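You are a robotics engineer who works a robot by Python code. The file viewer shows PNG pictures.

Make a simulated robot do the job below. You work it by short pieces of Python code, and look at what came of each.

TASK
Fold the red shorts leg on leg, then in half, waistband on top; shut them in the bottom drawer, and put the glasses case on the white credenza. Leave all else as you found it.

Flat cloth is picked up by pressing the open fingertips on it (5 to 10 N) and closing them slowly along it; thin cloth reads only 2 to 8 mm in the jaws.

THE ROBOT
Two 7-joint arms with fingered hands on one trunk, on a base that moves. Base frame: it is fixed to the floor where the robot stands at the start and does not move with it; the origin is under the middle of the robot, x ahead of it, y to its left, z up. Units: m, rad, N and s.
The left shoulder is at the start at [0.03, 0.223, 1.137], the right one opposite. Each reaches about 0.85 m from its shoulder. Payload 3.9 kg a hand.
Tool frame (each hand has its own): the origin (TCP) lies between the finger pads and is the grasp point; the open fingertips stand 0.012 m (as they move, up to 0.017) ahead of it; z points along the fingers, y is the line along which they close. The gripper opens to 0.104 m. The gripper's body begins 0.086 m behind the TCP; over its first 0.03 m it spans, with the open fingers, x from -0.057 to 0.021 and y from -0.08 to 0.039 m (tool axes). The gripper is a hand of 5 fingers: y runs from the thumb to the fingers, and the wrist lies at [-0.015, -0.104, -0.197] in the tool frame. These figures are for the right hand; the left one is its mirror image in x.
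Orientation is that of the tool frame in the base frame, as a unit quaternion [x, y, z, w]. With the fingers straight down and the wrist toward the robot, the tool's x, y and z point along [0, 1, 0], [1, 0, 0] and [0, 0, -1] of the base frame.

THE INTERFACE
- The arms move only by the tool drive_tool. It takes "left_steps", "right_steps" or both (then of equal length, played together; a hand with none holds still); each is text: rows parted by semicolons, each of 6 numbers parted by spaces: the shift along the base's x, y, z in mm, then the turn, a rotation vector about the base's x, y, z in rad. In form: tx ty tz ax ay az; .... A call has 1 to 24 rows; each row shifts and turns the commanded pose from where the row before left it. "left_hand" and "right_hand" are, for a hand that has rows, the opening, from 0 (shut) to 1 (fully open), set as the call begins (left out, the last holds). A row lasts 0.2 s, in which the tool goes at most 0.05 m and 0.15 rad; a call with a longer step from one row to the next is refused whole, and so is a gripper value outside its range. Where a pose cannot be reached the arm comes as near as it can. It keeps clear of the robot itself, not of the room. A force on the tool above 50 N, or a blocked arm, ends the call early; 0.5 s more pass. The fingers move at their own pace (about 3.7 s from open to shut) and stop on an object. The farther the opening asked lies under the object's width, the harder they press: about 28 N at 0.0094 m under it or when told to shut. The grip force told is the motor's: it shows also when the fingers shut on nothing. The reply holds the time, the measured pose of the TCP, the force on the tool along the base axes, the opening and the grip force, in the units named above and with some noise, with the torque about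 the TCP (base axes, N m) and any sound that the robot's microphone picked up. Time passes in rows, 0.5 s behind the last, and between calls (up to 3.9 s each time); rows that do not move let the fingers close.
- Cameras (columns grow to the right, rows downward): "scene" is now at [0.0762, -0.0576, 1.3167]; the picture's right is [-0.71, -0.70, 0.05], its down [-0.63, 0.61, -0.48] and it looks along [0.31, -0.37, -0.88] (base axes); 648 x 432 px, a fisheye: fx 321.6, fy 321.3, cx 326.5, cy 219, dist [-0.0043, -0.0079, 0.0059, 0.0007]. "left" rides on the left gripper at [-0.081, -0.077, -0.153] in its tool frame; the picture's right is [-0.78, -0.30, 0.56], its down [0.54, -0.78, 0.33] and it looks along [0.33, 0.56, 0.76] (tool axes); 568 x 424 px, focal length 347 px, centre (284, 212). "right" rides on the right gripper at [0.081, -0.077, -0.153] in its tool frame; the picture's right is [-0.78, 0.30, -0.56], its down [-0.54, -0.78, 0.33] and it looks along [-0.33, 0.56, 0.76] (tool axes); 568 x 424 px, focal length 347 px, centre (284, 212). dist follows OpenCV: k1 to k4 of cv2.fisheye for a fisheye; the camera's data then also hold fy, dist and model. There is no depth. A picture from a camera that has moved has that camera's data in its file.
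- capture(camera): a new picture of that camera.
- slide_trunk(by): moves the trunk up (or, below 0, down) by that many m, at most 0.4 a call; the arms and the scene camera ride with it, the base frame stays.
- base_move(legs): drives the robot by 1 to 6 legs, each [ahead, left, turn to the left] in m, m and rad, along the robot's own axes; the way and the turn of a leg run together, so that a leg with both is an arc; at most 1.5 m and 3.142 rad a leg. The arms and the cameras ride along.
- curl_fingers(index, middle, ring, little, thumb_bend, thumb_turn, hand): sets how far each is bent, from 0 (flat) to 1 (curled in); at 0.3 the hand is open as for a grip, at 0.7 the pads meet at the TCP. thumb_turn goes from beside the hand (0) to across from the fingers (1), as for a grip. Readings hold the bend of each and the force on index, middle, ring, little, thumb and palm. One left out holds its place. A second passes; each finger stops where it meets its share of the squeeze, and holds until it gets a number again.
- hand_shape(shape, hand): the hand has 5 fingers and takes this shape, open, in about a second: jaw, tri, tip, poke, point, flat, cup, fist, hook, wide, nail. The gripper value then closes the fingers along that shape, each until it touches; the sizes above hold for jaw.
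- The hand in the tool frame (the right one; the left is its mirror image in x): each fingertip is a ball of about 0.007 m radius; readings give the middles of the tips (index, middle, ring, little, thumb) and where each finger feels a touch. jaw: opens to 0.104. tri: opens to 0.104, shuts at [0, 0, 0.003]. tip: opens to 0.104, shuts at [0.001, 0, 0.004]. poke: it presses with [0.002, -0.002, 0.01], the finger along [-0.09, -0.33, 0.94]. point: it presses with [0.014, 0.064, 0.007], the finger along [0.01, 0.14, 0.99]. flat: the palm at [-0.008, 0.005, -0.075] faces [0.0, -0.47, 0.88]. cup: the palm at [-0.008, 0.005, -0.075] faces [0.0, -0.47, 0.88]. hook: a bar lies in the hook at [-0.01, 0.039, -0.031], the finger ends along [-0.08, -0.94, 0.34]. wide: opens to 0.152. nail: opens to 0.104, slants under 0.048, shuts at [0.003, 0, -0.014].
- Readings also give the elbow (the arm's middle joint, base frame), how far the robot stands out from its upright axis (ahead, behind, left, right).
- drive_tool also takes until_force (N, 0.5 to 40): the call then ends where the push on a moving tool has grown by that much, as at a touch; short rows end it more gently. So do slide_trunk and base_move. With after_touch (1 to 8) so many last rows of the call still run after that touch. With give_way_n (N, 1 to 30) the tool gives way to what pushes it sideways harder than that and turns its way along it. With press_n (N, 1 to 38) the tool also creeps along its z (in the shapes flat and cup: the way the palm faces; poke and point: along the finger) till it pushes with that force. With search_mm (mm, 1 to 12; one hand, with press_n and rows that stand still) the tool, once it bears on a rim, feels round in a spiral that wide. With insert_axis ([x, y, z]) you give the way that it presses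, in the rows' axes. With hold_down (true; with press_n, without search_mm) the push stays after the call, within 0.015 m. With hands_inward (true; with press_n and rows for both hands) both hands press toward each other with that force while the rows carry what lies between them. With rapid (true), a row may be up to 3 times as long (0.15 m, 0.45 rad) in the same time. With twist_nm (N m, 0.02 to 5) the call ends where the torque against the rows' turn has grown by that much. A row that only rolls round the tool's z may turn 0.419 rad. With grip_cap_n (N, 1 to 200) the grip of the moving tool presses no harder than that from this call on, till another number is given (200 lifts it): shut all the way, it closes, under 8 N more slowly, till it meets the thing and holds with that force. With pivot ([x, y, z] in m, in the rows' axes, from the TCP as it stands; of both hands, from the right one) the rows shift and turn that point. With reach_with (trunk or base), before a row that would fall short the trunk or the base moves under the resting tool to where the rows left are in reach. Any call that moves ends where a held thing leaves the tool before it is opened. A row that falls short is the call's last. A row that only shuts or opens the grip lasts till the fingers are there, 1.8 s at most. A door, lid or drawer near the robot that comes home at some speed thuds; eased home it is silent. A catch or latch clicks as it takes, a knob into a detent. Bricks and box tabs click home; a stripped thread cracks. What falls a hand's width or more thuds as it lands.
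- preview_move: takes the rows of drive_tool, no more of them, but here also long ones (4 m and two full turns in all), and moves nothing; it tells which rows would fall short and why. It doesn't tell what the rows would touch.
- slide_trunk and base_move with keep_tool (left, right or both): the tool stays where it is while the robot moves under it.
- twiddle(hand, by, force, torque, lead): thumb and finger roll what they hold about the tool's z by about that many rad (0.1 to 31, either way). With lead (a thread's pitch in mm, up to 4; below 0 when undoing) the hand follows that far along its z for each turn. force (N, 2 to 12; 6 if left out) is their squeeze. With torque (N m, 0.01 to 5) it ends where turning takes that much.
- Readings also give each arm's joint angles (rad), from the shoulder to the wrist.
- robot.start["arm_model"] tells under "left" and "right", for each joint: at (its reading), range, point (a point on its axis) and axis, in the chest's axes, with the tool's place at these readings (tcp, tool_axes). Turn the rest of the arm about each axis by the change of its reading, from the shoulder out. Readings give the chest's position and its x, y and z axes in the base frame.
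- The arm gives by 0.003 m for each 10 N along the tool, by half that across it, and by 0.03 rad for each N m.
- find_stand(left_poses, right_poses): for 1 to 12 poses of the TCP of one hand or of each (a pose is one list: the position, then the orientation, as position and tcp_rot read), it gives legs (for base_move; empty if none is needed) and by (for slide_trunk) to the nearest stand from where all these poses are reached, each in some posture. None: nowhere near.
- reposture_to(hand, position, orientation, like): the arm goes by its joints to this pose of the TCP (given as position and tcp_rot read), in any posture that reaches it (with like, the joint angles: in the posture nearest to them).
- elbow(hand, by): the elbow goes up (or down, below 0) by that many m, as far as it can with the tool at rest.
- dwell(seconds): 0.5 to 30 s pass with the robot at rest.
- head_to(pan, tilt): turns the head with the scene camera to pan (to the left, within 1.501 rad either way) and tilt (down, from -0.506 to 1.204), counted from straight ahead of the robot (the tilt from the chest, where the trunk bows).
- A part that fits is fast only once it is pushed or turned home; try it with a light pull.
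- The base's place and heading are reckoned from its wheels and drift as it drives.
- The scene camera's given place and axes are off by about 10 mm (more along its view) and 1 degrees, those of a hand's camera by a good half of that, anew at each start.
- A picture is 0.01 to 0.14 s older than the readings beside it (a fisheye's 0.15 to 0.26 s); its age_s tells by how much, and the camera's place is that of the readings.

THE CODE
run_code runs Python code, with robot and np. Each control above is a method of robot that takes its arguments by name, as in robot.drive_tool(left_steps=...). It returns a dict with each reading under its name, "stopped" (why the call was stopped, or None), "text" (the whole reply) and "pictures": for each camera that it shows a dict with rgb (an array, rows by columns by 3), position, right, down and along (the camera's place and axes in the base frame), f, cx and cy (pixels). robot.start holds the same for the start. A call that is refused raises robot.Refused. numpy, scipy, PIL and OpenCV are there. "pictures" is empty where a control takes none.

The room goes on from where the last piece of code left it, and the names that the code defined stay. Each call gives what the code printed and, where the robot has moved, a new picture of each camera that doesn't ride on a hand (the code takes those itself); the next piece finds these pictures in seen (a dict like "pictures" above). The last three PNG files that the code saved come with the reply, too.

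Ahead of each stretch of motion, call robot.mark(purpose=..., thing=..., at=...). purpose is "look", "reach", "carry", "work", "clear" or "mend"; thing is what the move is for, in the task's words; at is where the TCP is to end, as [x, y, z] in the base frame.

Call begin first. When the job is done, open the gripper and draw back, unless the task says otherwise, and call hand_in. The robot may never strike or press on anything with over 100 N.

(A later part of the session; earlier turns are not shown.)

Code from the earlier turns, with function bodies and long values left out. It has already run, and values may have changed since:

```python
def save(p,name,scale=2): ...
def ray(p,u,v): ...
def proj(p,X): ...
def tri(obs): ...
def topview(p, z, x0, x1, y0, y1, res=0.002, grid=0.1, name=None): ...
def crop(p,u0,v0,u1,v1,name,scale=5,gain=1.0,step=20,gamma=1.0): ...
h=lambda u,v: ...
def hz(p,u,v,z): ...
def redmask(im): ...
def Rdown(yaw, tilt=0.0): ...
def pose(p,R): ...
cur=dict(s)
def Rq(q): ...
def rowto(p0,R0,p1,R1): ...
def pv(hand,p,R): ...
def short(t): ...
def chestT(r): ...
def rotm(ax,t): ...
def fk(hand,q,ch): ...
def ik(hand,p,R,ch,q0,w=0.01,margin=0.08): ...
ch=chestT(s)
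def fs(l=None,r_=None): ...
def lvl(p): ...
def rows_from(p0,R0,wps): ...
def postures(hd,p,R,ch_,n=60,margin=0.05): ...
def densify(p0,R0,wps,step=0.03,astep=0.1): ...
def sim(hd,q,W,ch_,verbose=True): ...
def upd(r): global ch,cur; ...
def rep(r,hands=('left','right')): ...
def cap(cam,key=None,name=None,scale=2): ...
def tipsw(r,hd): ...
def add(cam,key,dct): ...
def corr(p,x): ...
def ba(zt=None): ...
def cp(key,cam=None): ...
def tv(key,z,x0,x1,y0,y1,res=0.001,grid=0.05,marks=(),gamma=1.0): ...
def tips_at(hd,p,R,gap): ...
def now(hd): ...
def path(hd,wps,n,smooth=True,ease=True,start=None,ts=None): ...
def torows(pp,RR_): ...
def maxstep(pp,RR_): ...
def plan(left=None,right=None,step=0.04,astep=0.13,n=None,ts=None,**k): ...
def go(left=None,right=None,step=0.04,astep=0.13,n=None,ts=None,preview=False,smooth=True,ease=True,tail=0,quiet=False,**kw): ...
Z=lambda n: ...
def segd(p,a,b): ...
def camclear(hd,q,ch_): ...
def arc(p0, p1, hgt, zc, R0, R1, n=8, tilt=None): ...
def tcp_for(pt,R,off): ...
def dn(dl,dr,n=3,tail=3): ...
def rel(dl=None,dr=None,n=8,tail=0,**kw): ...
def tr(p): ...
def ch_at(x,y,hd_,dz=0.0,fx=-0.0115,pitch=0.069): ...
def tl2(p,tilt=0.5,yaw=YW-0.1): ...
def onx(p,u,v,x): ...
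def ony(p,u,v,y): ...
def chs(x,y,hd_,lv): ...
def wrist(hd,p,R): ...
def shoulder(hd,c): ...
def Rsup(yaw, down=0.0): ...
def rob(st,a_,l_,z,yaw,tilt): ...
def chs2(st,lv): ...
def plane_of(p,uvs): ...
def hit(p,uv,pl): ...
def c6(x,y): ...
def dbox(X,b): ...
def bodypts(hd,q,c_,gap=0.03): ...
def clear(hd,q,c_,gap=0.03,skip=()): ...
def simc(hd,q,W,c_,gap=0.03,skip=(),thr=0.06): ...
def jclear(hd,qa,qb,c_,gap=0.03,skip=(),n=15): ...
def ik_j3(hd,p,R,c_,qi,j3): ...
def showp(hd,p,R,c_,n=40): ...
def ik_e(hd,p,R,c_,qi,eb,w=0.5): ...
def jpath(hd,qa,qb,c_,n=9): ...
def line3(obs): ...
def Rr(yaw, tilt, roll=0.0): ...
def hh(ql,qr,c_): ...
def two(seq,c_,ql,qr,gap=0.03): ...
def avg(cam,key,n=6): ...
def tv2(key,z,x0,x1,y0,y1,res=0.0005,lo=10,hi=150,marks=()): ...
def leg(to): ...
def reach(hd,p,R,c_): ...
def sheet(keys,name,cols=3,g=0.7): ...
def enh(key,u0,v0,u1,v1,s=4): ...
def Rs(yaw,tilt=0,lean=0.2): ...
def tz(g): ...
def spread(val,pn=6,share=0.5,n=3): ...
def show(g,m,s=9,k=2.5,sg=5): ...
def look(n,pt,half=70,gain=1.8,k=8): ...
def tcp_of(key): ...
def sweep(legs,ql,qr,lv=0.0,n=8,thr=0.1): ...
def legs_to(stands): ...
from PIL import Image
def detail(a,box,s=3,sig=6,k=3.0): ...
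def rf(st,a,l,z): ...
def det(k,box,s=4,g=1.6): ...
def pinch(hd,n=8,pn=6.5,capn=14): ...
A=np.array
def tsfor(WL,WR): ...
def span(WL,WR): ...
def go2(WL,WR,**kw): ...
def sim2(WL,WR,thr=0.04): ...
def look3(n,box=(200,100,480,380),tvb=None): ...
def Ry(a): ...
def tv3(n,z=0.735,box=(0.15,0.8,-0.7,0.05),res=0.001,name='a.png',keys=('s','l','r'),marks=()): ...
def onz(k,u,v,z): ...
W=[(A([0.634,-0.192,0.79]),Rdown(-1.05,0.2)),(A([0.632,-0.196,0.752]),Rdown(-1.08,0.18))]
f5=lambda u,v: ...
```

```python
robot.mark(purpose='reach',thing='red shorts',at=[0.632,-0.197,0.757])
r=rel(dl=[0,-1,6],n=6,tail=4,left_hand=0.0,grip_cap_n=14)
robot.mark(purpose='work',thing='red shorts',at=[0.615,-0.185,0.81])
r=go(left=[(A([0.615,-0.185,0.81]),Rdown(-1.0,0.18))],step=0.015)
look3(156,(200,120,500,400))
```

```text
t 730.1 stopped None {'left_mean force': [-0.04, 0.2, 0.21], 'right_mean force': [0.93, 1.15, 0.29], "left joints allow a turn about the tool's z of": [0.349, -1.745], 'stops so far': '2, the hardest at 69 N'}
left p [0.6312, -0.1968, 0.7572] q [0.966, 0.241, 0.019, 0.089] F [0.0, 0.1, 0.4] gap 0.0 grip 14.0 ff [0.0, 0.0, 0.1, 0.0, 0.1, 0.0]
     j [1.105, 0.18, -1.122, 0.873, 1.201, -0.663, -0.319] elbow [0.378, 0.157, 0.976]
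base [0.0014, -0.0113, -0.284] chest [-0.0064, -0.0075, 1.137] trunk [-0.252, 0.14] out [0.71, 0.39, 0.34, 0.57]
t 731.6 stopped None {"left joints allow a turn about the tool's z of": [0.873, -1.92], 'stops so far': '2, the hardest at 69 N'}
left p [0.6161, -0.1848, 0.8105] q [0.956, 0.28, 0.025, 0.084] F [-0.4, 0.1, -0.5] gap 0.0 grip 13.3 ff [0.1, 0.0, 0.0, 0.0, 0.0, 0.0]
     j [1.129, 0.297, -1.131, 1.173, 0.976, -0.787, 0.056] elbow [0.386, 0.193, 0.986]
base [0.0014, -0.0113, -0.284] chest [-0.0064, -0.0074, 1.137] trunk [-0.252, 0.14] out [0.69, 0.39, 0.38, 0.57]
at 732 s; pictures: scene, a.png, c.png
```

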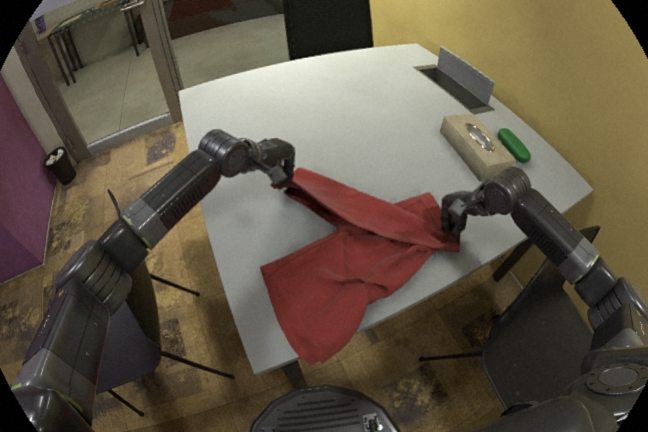

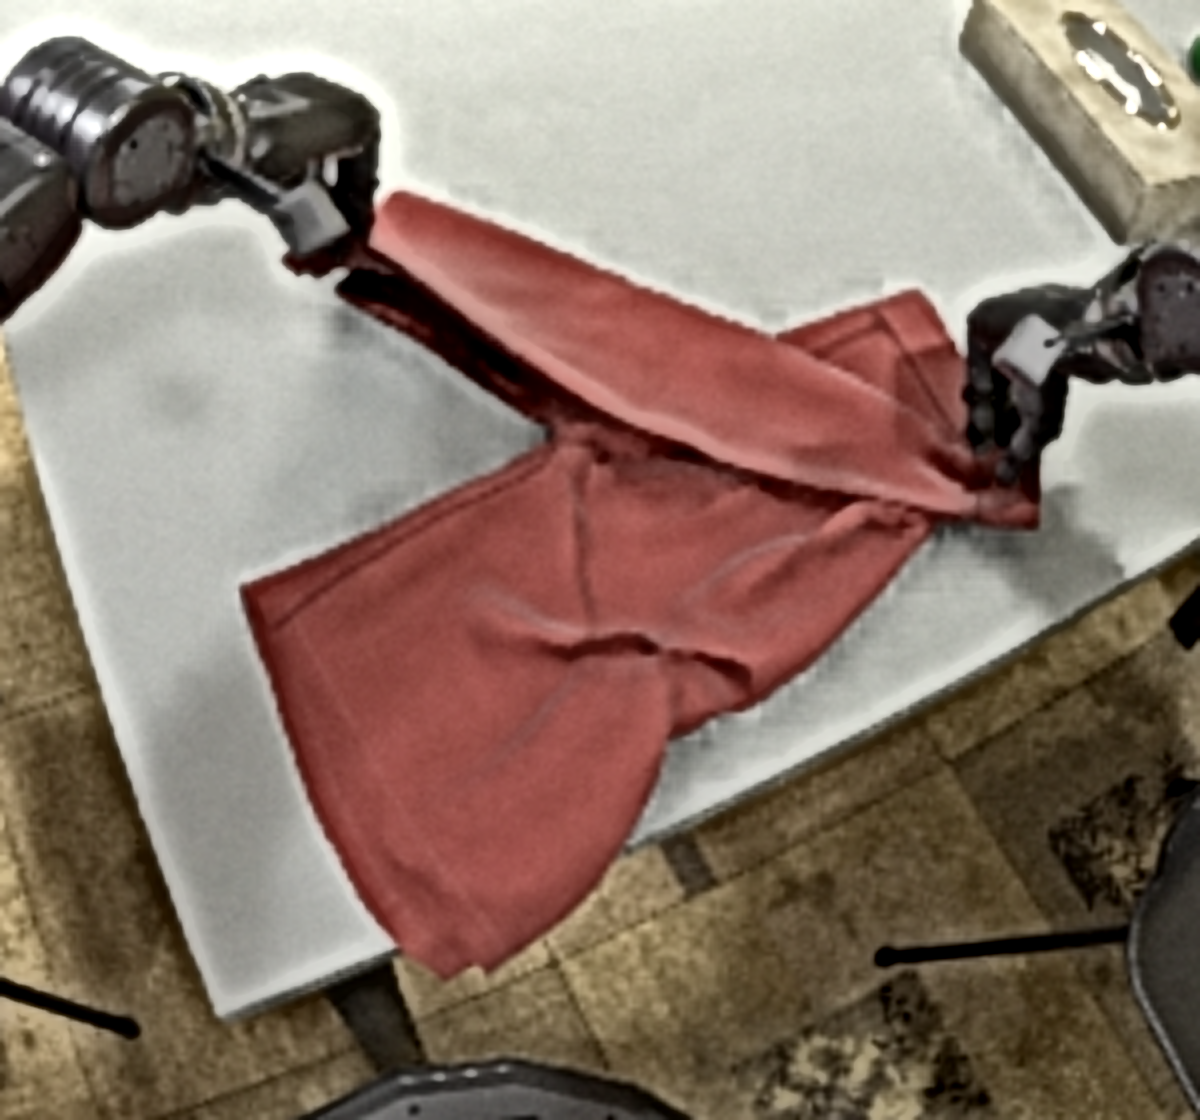

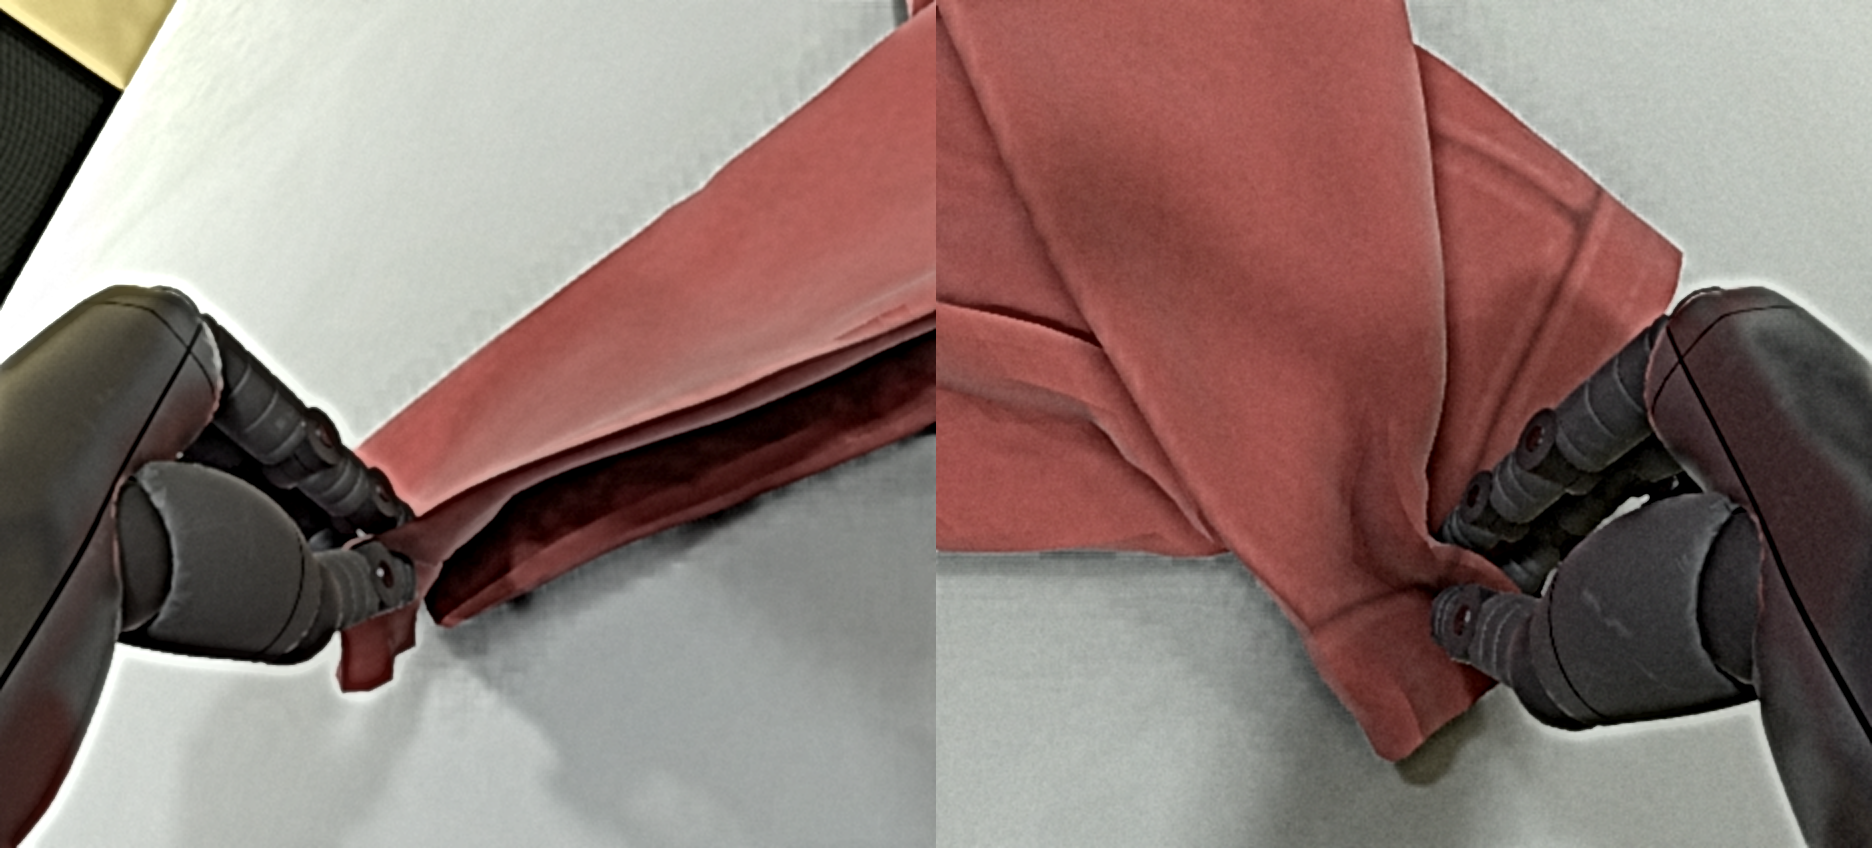

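```python
WL=[(A([0.585,-0.172,0.895]),Rdown(-0.8,0.15)),(A([0.53,-0.14,0.96]),Rdown(-0.55,0.1)),(A([0.485,-0.115,0.975]),Rdown(-0.4,0.05))]
WR=[(A([0.368,-0.485,0.785]),Rdown(-0.1,-0.15)),(A([0.388,-0.485,0.825]),Rdown(-0.1,-0.1)),(A([0.398,-0.485,0.843]),Rdown(-0.1,-0.1))]
WL2=[(A([0.41,-0.115,0.95]),Rdown(-0.3,-0.05)),(A([0.335,-0.115,0.89]),Rdown(-0.25,-0.15)),(A([0.283,-0.115,0.815]),Rdown(-0.2,-0.2)),(A([0.26,-0.115,0.756]),Rdown(-0.2,-0.25))]
WR2=[(A([0.385,-0.485,0.825]),Rdown(-0.1,-0.15)),(A([0.368,-0.485,0.795]),Rdown(-0.1,-0.2)),(A([0.357,-0.485,0.77]),Rdown(-0.1,-0.2)),(A([0.352,-0.485,0.754]),Rdown(-0.1,-0.2))]
sim2(WL+WL2,WR+WR2)
r=go(left=WL+WL2,right=WR+WR2,preview=True,step=0.05)
```

```text
span 0.38 0.403 0.381
 L
    [ 0.585 -0.172  0.895] [ 1.2   0.35 -1.09  1.49  0.75 -1.11  0.5 ] err 0.0 elb [0.4  0.21 1.01] {}
    [ 0.53 -0.14  0.96] [ 1.26  0.37 -1.05  1.79  0.67 -1.53  0.87] err 0.0 elb [0.41 0.22 1.03] {}
    [ 0.485 -0.115  0.975] [ 1.27  0.37 -1.04  1.95  0.68 -1.78  1.08] err 0.0 elb [0.41 0.21 1.03] {}
    [ 0.41  -0.115  0.95 ] [ 1.26  0.3  -1.12  2.08  0.73 -1.98  1.36] err 0.0 elb [0.4  0.19 1.02] {}
    [ 0.335 -0.115  0.89 ] [ 1.25  0.26 -1.35  2.17  0.79 -1.98  1.68] err 0.0 elb [0.4  0.18 1.01] {}
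    [ 0.283 -0.115  0.815] [ 1.09  0.21 -1.51  2.17  0.64 -1.96  1.82] err 0.0 elb [0.37 0.17 0.97] {}
    [ 0.26  -0.115  0.756] [ 1.    0.22 -1.62  2.09  0.54 -1.85  1.85] err 0.0 elb [0.36 0.17 0.94] {'table': (0.014, 'hand')}
 R
    [ 0.368 -0.485  0.785] [ 0.59  1.02 -0.6   1.73  0.97 -1.15  0.28] err 0.0 elb [-0.01 -0.52  0.99] {'table': (0.029, 'hand')}
    [ 0.388 -0.485  0.825] [ 0.66  1.01 -0.58  1.75  0.99 -1.2   0.28] err 0.0 elb [ 0.   -0.52  0.99] {}
    [ 0.398 -0.485  0.843] [ 0.72  0.99 -0.58  1.73  1.   -1.25  0.28] err 0.0 elb [ 0.02 -0.52  1.  ] {}
    [ 0.385 -0.485  0.825] [ 0.7   1.   -0.59  1.72  1.   -1.26  0.27] err 0.0 elb [ 0.01 -0.52  0.99] {}
    [ 0.368 -0.485  0.795] [ 0.64  1.01 -0.61  1.71  1.   -1.24  0.27] err 0.0 elb [ 0.   -0.52  0.99] {}
    [ 0.357 -0.485  0.77 ] [ 0.58  1.02 -0.62  1.71  0.98 -1.17  0.27] err 0.0 elb [-0.01 -0.52  0.98] {'table': (0.029, 'hand')}
    [ 0.352 -0.485  0.754] [ 0.55  1.02 -0.62  1.7   0.97 -1.13  0.27] err 0.0 elb [-0.01 -0.52  0.98] {'table': (0.013, 'hand')}
16 rows: ['every row is in reach']
at 732 s; pictures: scene
```

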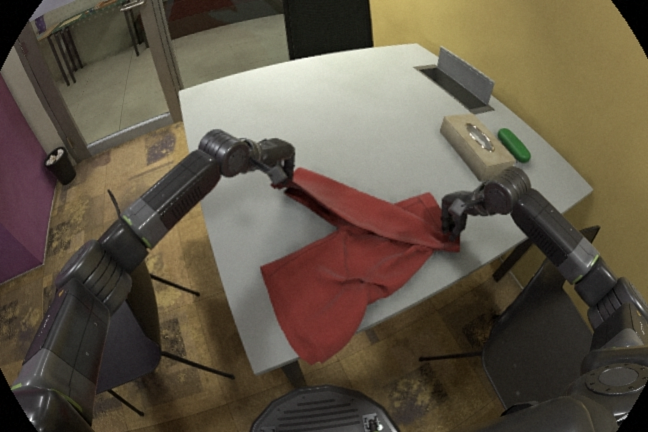

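```python
WL=[(A([0.585,-0.172,0.895]),Rdown(-0.85,0.18)),(A([0.53,-0.14,0.96]),Rdown(-0.62,0.15)),(A([0.485,-0.113,0.975]),Rdown(-0.5,0.12))]
robot.mark(purpose='work',thing='red shorts',at=[0.485,-0.113,0.975])
r=go2(WL,WR,step=0.018)
look3(157,(180,100,500,400))
```

```text
span 0.395 0.404 0.404
t 735.6 stopped None {"left joints allow a turn about the tool's z of": [3.84, -2.443], "right joints allow a turn about the tool's z of": [2.967, -2.094], 'stops so far': '2, the hardest at 69 N'}
left p [0.485, -0.1133, 0.9747] q [0.859, 0.509, 0.03, 0.053] F [-0.1, -0.4, -0.9] gap 0.0 grip 14.2 ff [0.0, 0.0, 0.0, 0.0, 0.0, 0.0]
     j [1.257, 0.442, -1.047, 2.018, 0.667, -1.674, 1.018] elbow [0.402, 0.236, 1.029]
right p [0.3979, -0.4844, 0.8424] q [0.742, 0.669, -0.033, -0.038] F [0.2, 1.7, -1.4] gap 0.0 grip 13.7 ff [0.1, 0.1, 0.0, 0.0, 0.0, 0.1]
     j [0.724, 0.986, -0.578, 1.737, 0.988, -1.264, 0.286] elbow [0.016, -0.523, 0.993]
base [0.0014, -0.0113, -0.284] chest [-0.0064, -0.0072, 1.1363] trunk [-0.252, 0.14] out [0.57, 0.39, 0.42, 0.57]
at 736 s; pictures: scene, a.png, c.png
```

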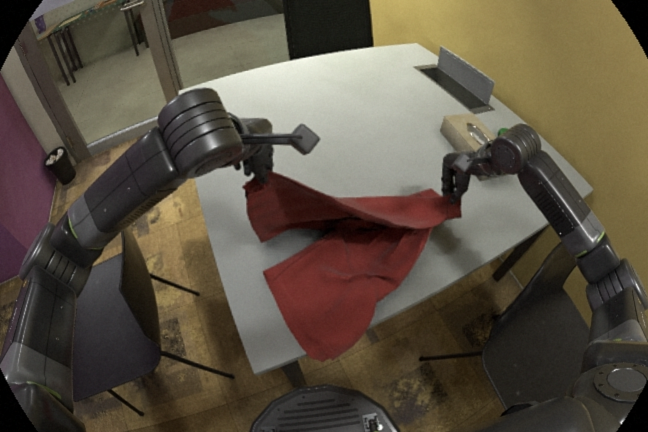

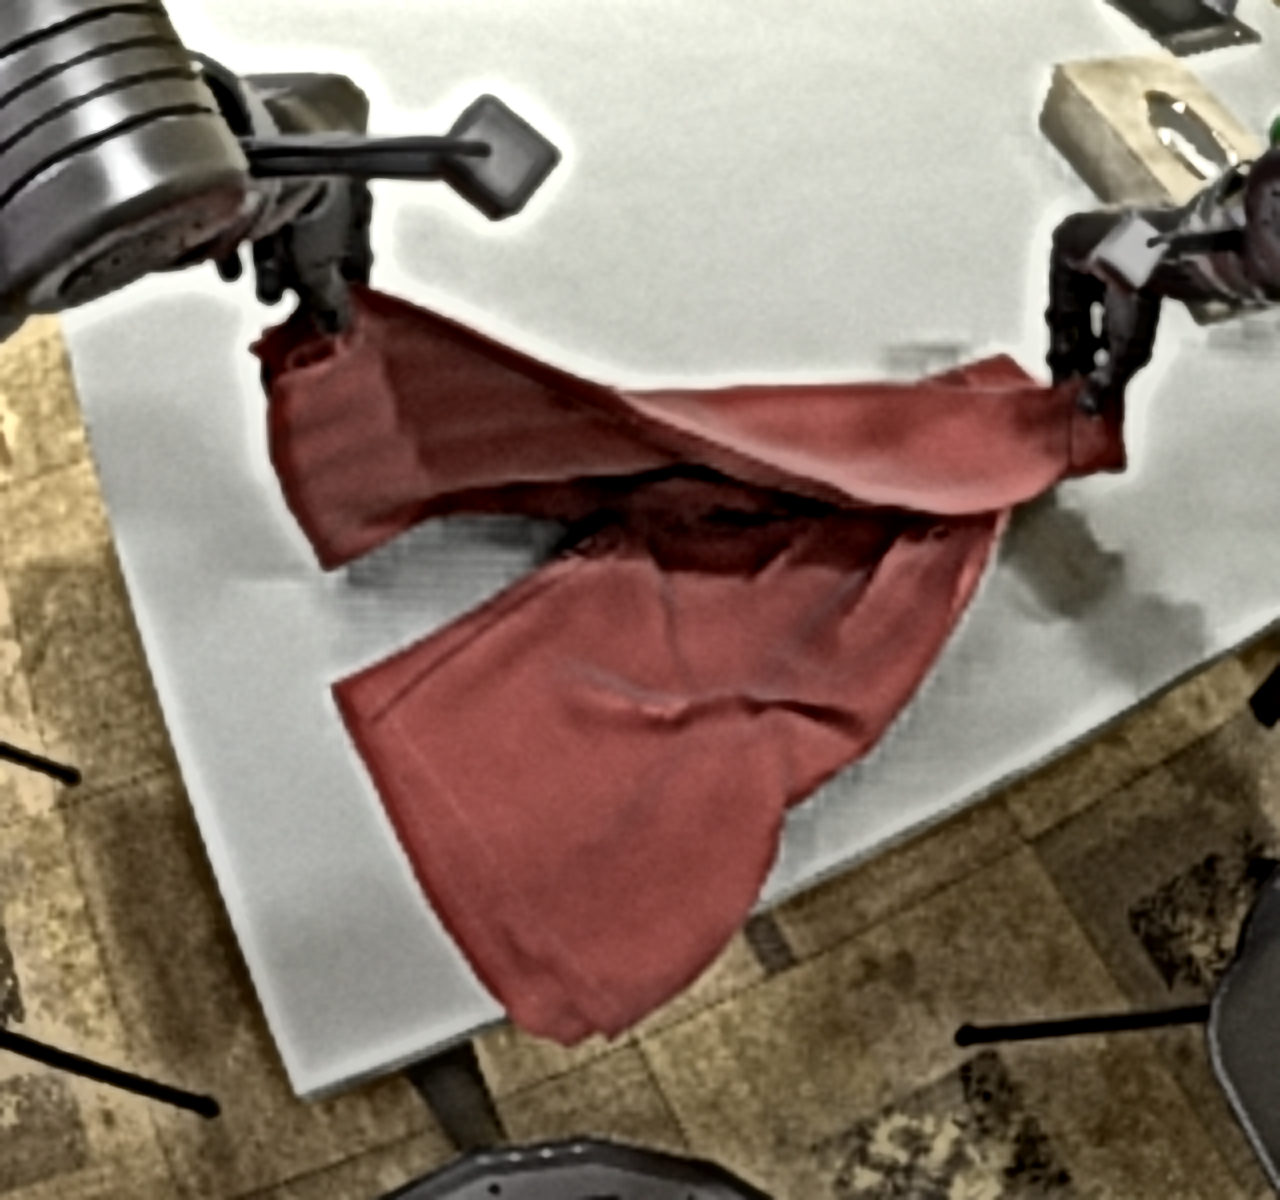

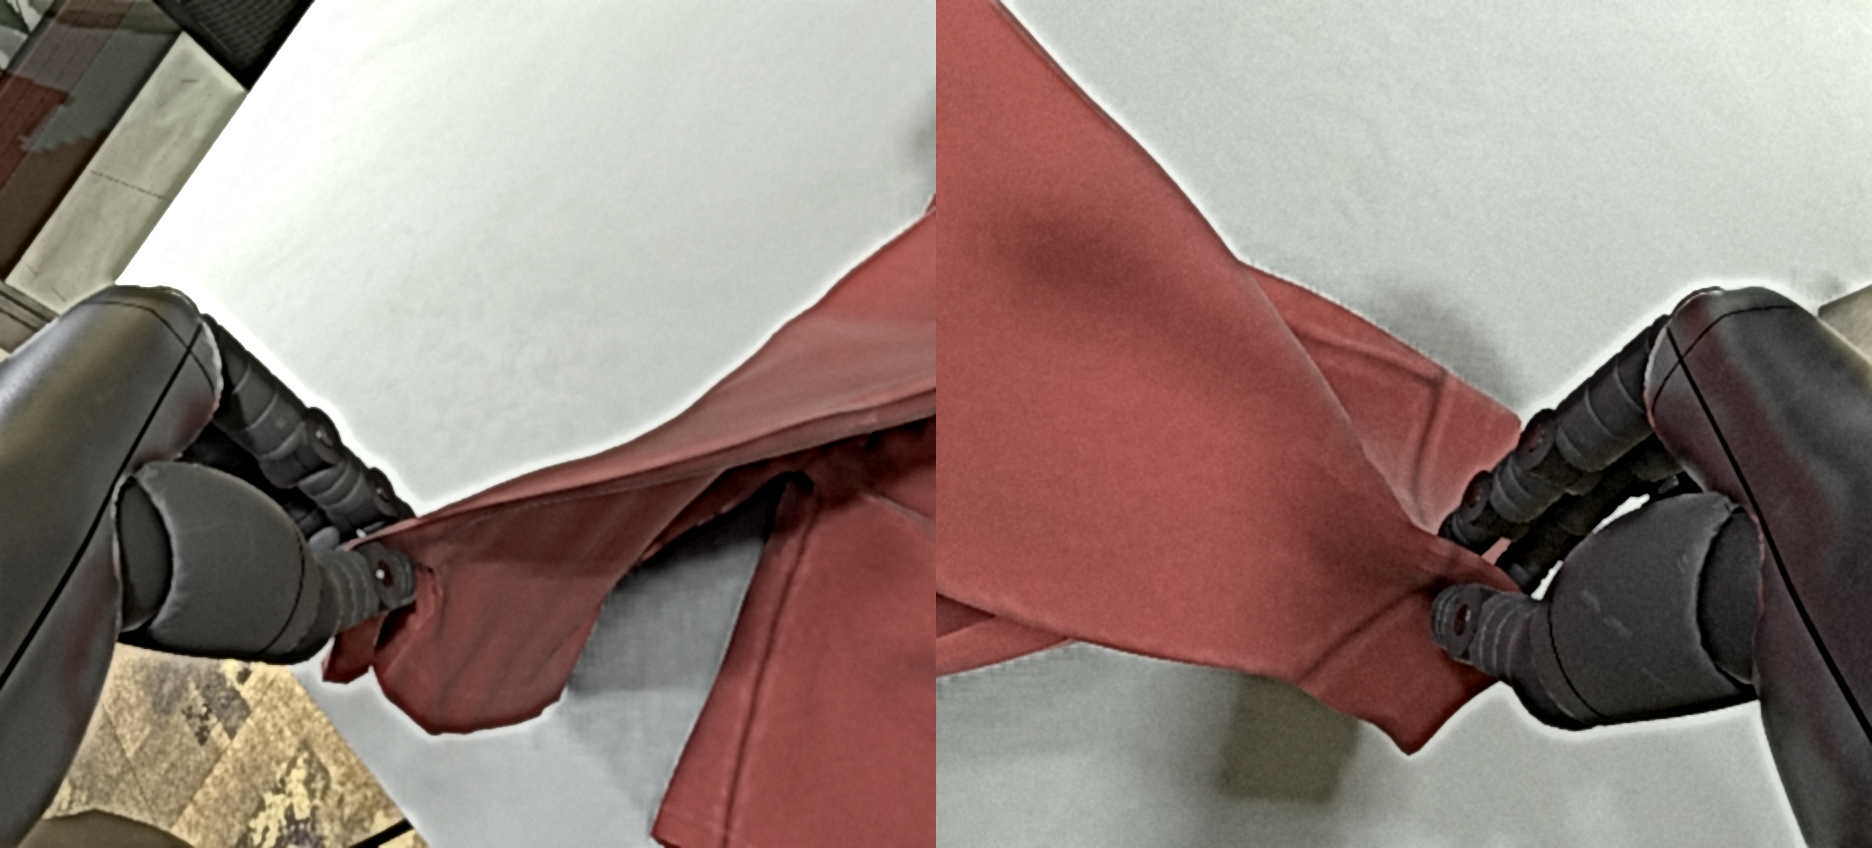

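```python
print('top ins corner',tri([(cp('s157'),262.5,242),(cp('l157'),378.5,351)]))
print('bot ins corner',tri([(cp('s157'),263.2,271.5),(cp('l157'),100+652/2,834/2)]))
print('crotch',tri([(cp('s157'),180+590/4,100+525/4),(cp('l157'),100+793/2,472/2)]))
print('bot hem corner',onz('s157',180+590/4,100+1040/4,0.73),onz('s157',180+590/4,100+1040/4,0.72))
print('waist c',onz('r157',(1520-936)/2,415/2,0.74))
Image.fromarray(det('l157',(240,200,568,424),5,2.0)).save('a.png')
Image.fromarray(det('s157',(230,160,400,300),9,2.2)).save('b.png')
```

```text
top ins corner (array([ 0.5118, -0.0827,  0.7468]), [0.0016, 0.0016])
bot ins corner (array([ 0.4473, -0.0621,  0.733 ]), [0.0003, 0.0003])
crotch (array([ 0.4806, -0.237 ,  0.7462]), [0.0085, 0.0085])
bot hem corner [ 0.2191 -0.1105  0.73  ] [ 0.2209 -0.1115  0.72  ]
waist c [ 0.4981 -0.5297  0.74  ]
at 736 s; pictures: a.png, b.png
```

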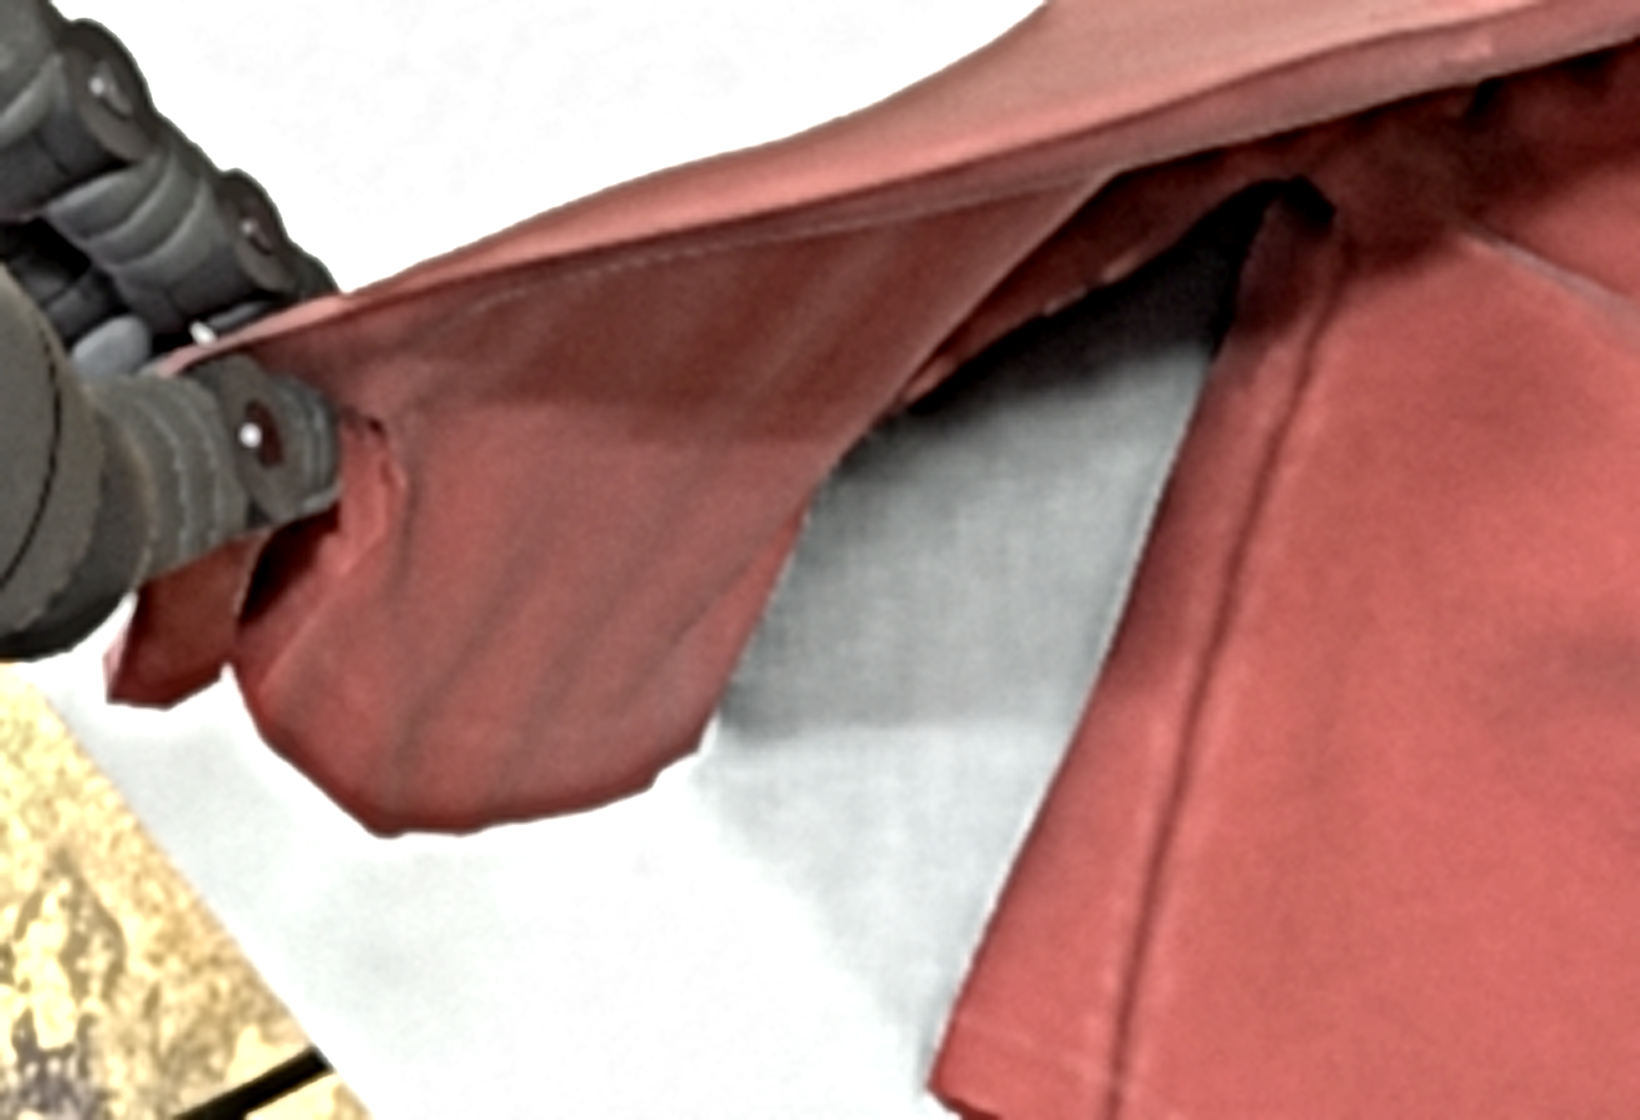

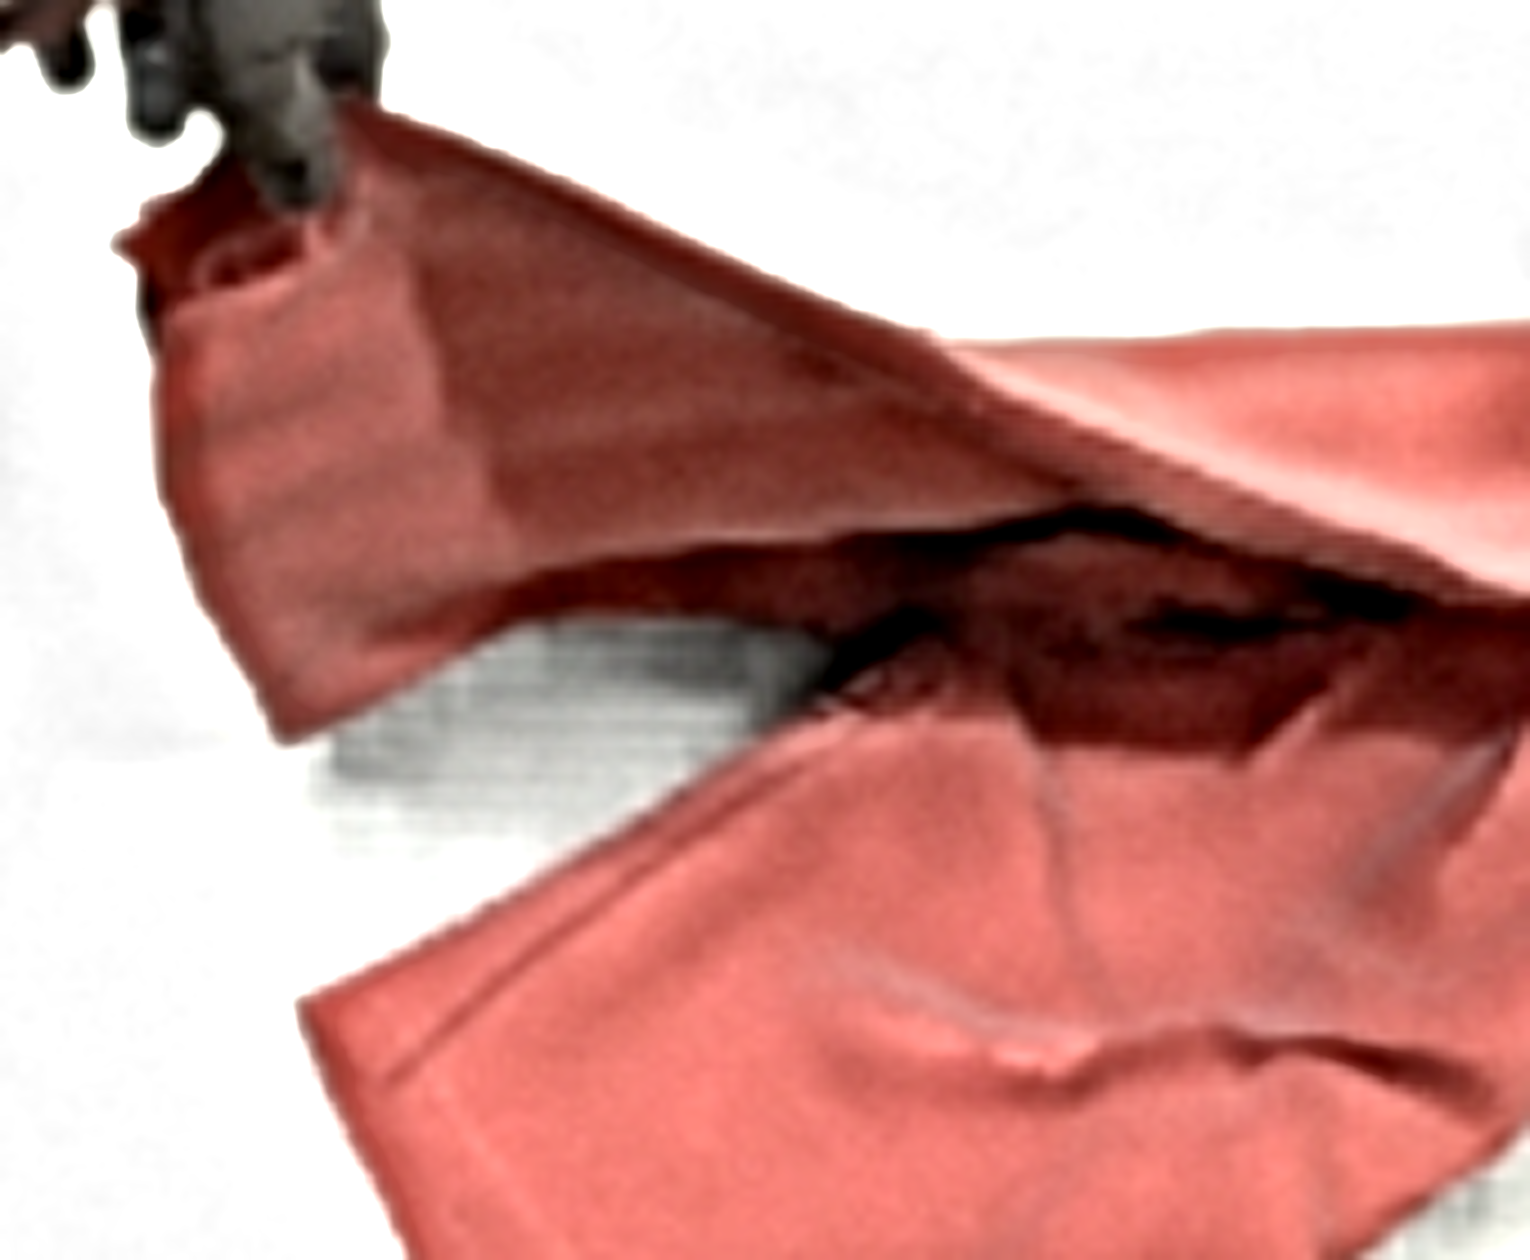

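```python
WL1=[(A([0.445,-0.105,0.977]),Rdown(-0.5,0.15)),(A([0.417,-0.102,0.968]),Rdown(-0.48,0.15))]
WR1=[(A([0.393,-0.483,0.838]),Rdown(-0.1,-0.1)),(A([0.39,-0.482,0.833]),Rdown(-0.1,-0.12))]
WL2=[(A([0.365,-0.105,0.93]),Rdown(-0.45,0.15)),(A([0.31,-0.108,0.872]),Rdown(-0.4,0.12)),(A([0.268,-0.11,0.812]),Rdown(-0.35,0.08)),(A([0.243,-0.112,0.757]),Rdown(-0.3,0.05))]
WR2=[(A([0.38,-0.483,0.815]),Rdown(-0.1,-0.15)),(A([0.366,-0.484,0.79]),Rdown(-0.1,-0.2)),(A([0.356,-0.485,0.768]),Rdown(-0.1,-0.2)),(A([0.352,-0.485,0.754]),Rdown(-0.1,-0.2))]
sim2(WL1+WL2,WR1+WR2)
r=go(left=WL1+WL2,right=WR1+WR2,preview=True,step=0.03)
```

```text
span 0.388 0.406 0.389
 L
    [ 0.445 -0.105  0.977] [ 1.24  0.44 -1.07  2.17  0.63 -1.77  1.11] err 0.0 elb [0.4  0.24 1.02] {}
    [ 0.417 -0.102  0.968] [ 1.22  0.41 -1.1   2.25  0.59 -1.85  1.19] err 0.0 elb [0.4  0.23 1.02] {}
    [ 0.365 -0.105  0.93 ] [ 1.14  0.34 -1.23  2.35  0.45 -1.96  1.34] err 0.0 elb [0.39 0.21 0.99] {}
    [ 0.31  -0.108  0.872] [ 1.23  0.27 -1.59  2.37  0.42 -1.98  1.71] err 0.0 elb [0.4  0.18 1.  ] {}
    [ 0.268 -0.11   0.812] [ 1.2   0.16 -1.82  2.3   0.37 -1.98  1.95] err 0.0 elb [0.39 0.15 0.99] {}
    [ 0.243 -0.112  0.757] [ 1.09  0.11 -1.93  2.19  0.28 -1.95  2.03] err 0.0 elb [0.36 0.14 0.95] {'table': (0.017, 'hand')}
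 R
    [ 0.393 -0.483  0.838] [ 0.7   1.   -0.57  1.75  0.99 -1.24  0.29] err 0.0 elb [ 0.01 -0.52  0.99] {}
    [ 0.39  -0.482  0.833] [ 0.7   1.   -0.58  1.74  0.99 -1.25  0.28] err 0.0 elb [ 0.01 -0.52  0.99] {}
    [ 0.38  -0.483  0.815] [ 0.66  1.01 -0.59  1.73  0.99 -1.24  0.28] err 0.0 elb [ 0.01 -0.52  0.99] {}
    [ 0.366 -0.484  0.79 ] [ 0.63  1.01 -0.61  1.71  0.99 -1.23  0.27] err 0.0 elb [ 0.   -0.52  0.99] {}
    [ 0.356 -0.485  0.768] [ 0.57  1.02 -0.61  1.71  0.98 -1.17  0.27] err 0.0 elb [-0.01 -0.52  0.98] {'table': (0.027, 'hand')}
    [ 0.352 -0.485  0.754] [ 0.54  1.02 -0.62  1.7   0.96 -1.13  0.27] err 0.0 elb [-0.01 -0.52  0.98] {'table': (0.013, 'hand')}
16 rows: ['every row is in reach']
at 736 s; pictures: scene
```

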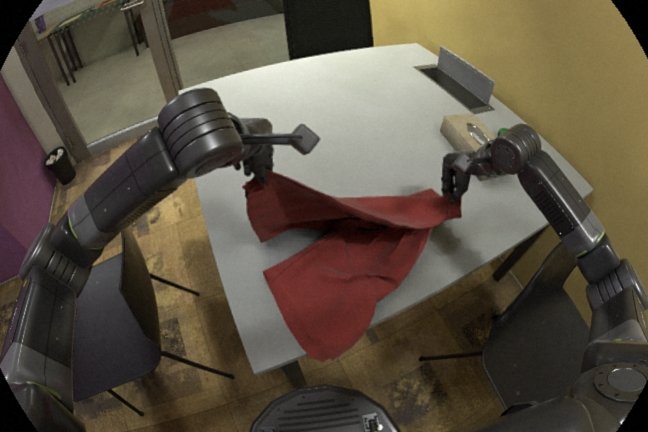

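```python
WL1=[(A([0.445,-0.105,0.977]),Rdown(-0.52,0.15)),(A([0.417,-0.102,0.968]),Rdown(-0.55,0.15))]
robot.mark(purpose='work',thing='red shorts',at=[0.417,-0.102,0.968])
r=go2(WL1,WR1,step=0.012)
look3(158,(180,120,500,400))
WL2=[(A([0.365,-0.105,0.93]),Rdown(-0.58,0.15)),(A([0.31,-0.108,0.872]),Rdown(-0.58,0.12)),(A([0.268,-0.11,0.812]),Rdown(-0.55,0.08)),(A([0.243,-0.112,0.757]),Rdown(-0.5,0.05))]
sim2(WL2,WR2)
```

```text
span 0.403 0.406 0.404
t 738.1 stopped None {"left joints allow a turn about the tool's z of": [4.189, -1.571], "right joints allow a turn about the tool's z of": [2.967, -2.269], 'stops so far': '2, the hardest at 69 N'}
left p [0.4167, -0.1029, 0.9677] q [0.87, 0.487, 0.04, 0.064] F [0.0, 0.0, -0.6] gap 0.0 grip 13.7 ff [0.1, 0.1, 0.0, 0.0, 0.1, 0.0]
     j [1.216, 0.449, -1.093, 2.257, 0.621, -1.785, 1.136] elbow [0.397, 0.239, 1.018]
right p [0.3899, -0.4827, 0.8329] q [0.738, 0.672, -0.04, -0.046] F [0.4, 1.2, -0.8] gap 0.0 grip 14.0 ff [0.0, 0.1, 0.0, 0.0, 0.0, 0.1]
     j [0.702, 0.993, -0.581, 1.74, 0.995, -1.258, 0.279] elbow [0.011, -0.523, 0.993]
base [0.0014, -0.0113, -0.284] chest [-0.0068, -0.0073, 1.1371] trunk [-0.252, 0.14] out [0.56, 0.39, 0.42, 0.57]
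span 0.388 0.404 0.389
 L
    [ 0.365 -0.105  0.93 ] [ 1.13  0.41 -1.21  2.37  0.49 -1.83  1.23] err 0.0 elb [0.39 0.23 0.99] {}
    [ 0.31  -0.108  0.872] [ 1.01  0.34 -1.41  2.41  0.29 -1.88  1.34] err 0.0 elb [0.37 0.21 0.95] {}
    [ 0.268 -0.11   0.812] [ 0.89  0.29 -1.58  2.35  0.11 -1.88  1.43] err 0.0 elb [0.34 0.2  0.92] {}
    [ 0.243 -0.112  0.757] [ 0.8   0.27 -1.69  2.24 -0.01 -1.84  1.52] err 0.0 elb [0.32 0.2  0.89] {'table': (0.017, 'hand')}
 R
    [ 0.38  -0.483  0.815] [ 0.66  1.   -0.59  1.73  0.99 -1.24  0.28] err 0.0 elb [ 0.01 -0.52  0.99] {}
    [ 0.366 -0.484  0.79 ] [ 0.63  1.   -0.61  1.71  0.99 -1.23  0.27] err 0.0 elb [ 0.   -0.52  0.99] {}
    [ 0.356 -0.485  0.768] [ 0.57  1.02 -0.61  1.71  0.98 -1.17  0.27] err 0.0 elb [-0.01 -0.52  0.98] {'table': (0.027, 'hand')}
    [ 0.352 -0.485  0.754] [ 0.54  1.02 -0.62  1.7   0.96 -1.13  0.27] err 0.0 elb [-0.01 -0.52  0.98] {'table': (0.013, 'hand')}
at 739 s; pictures: scene, a.png, c.png
```

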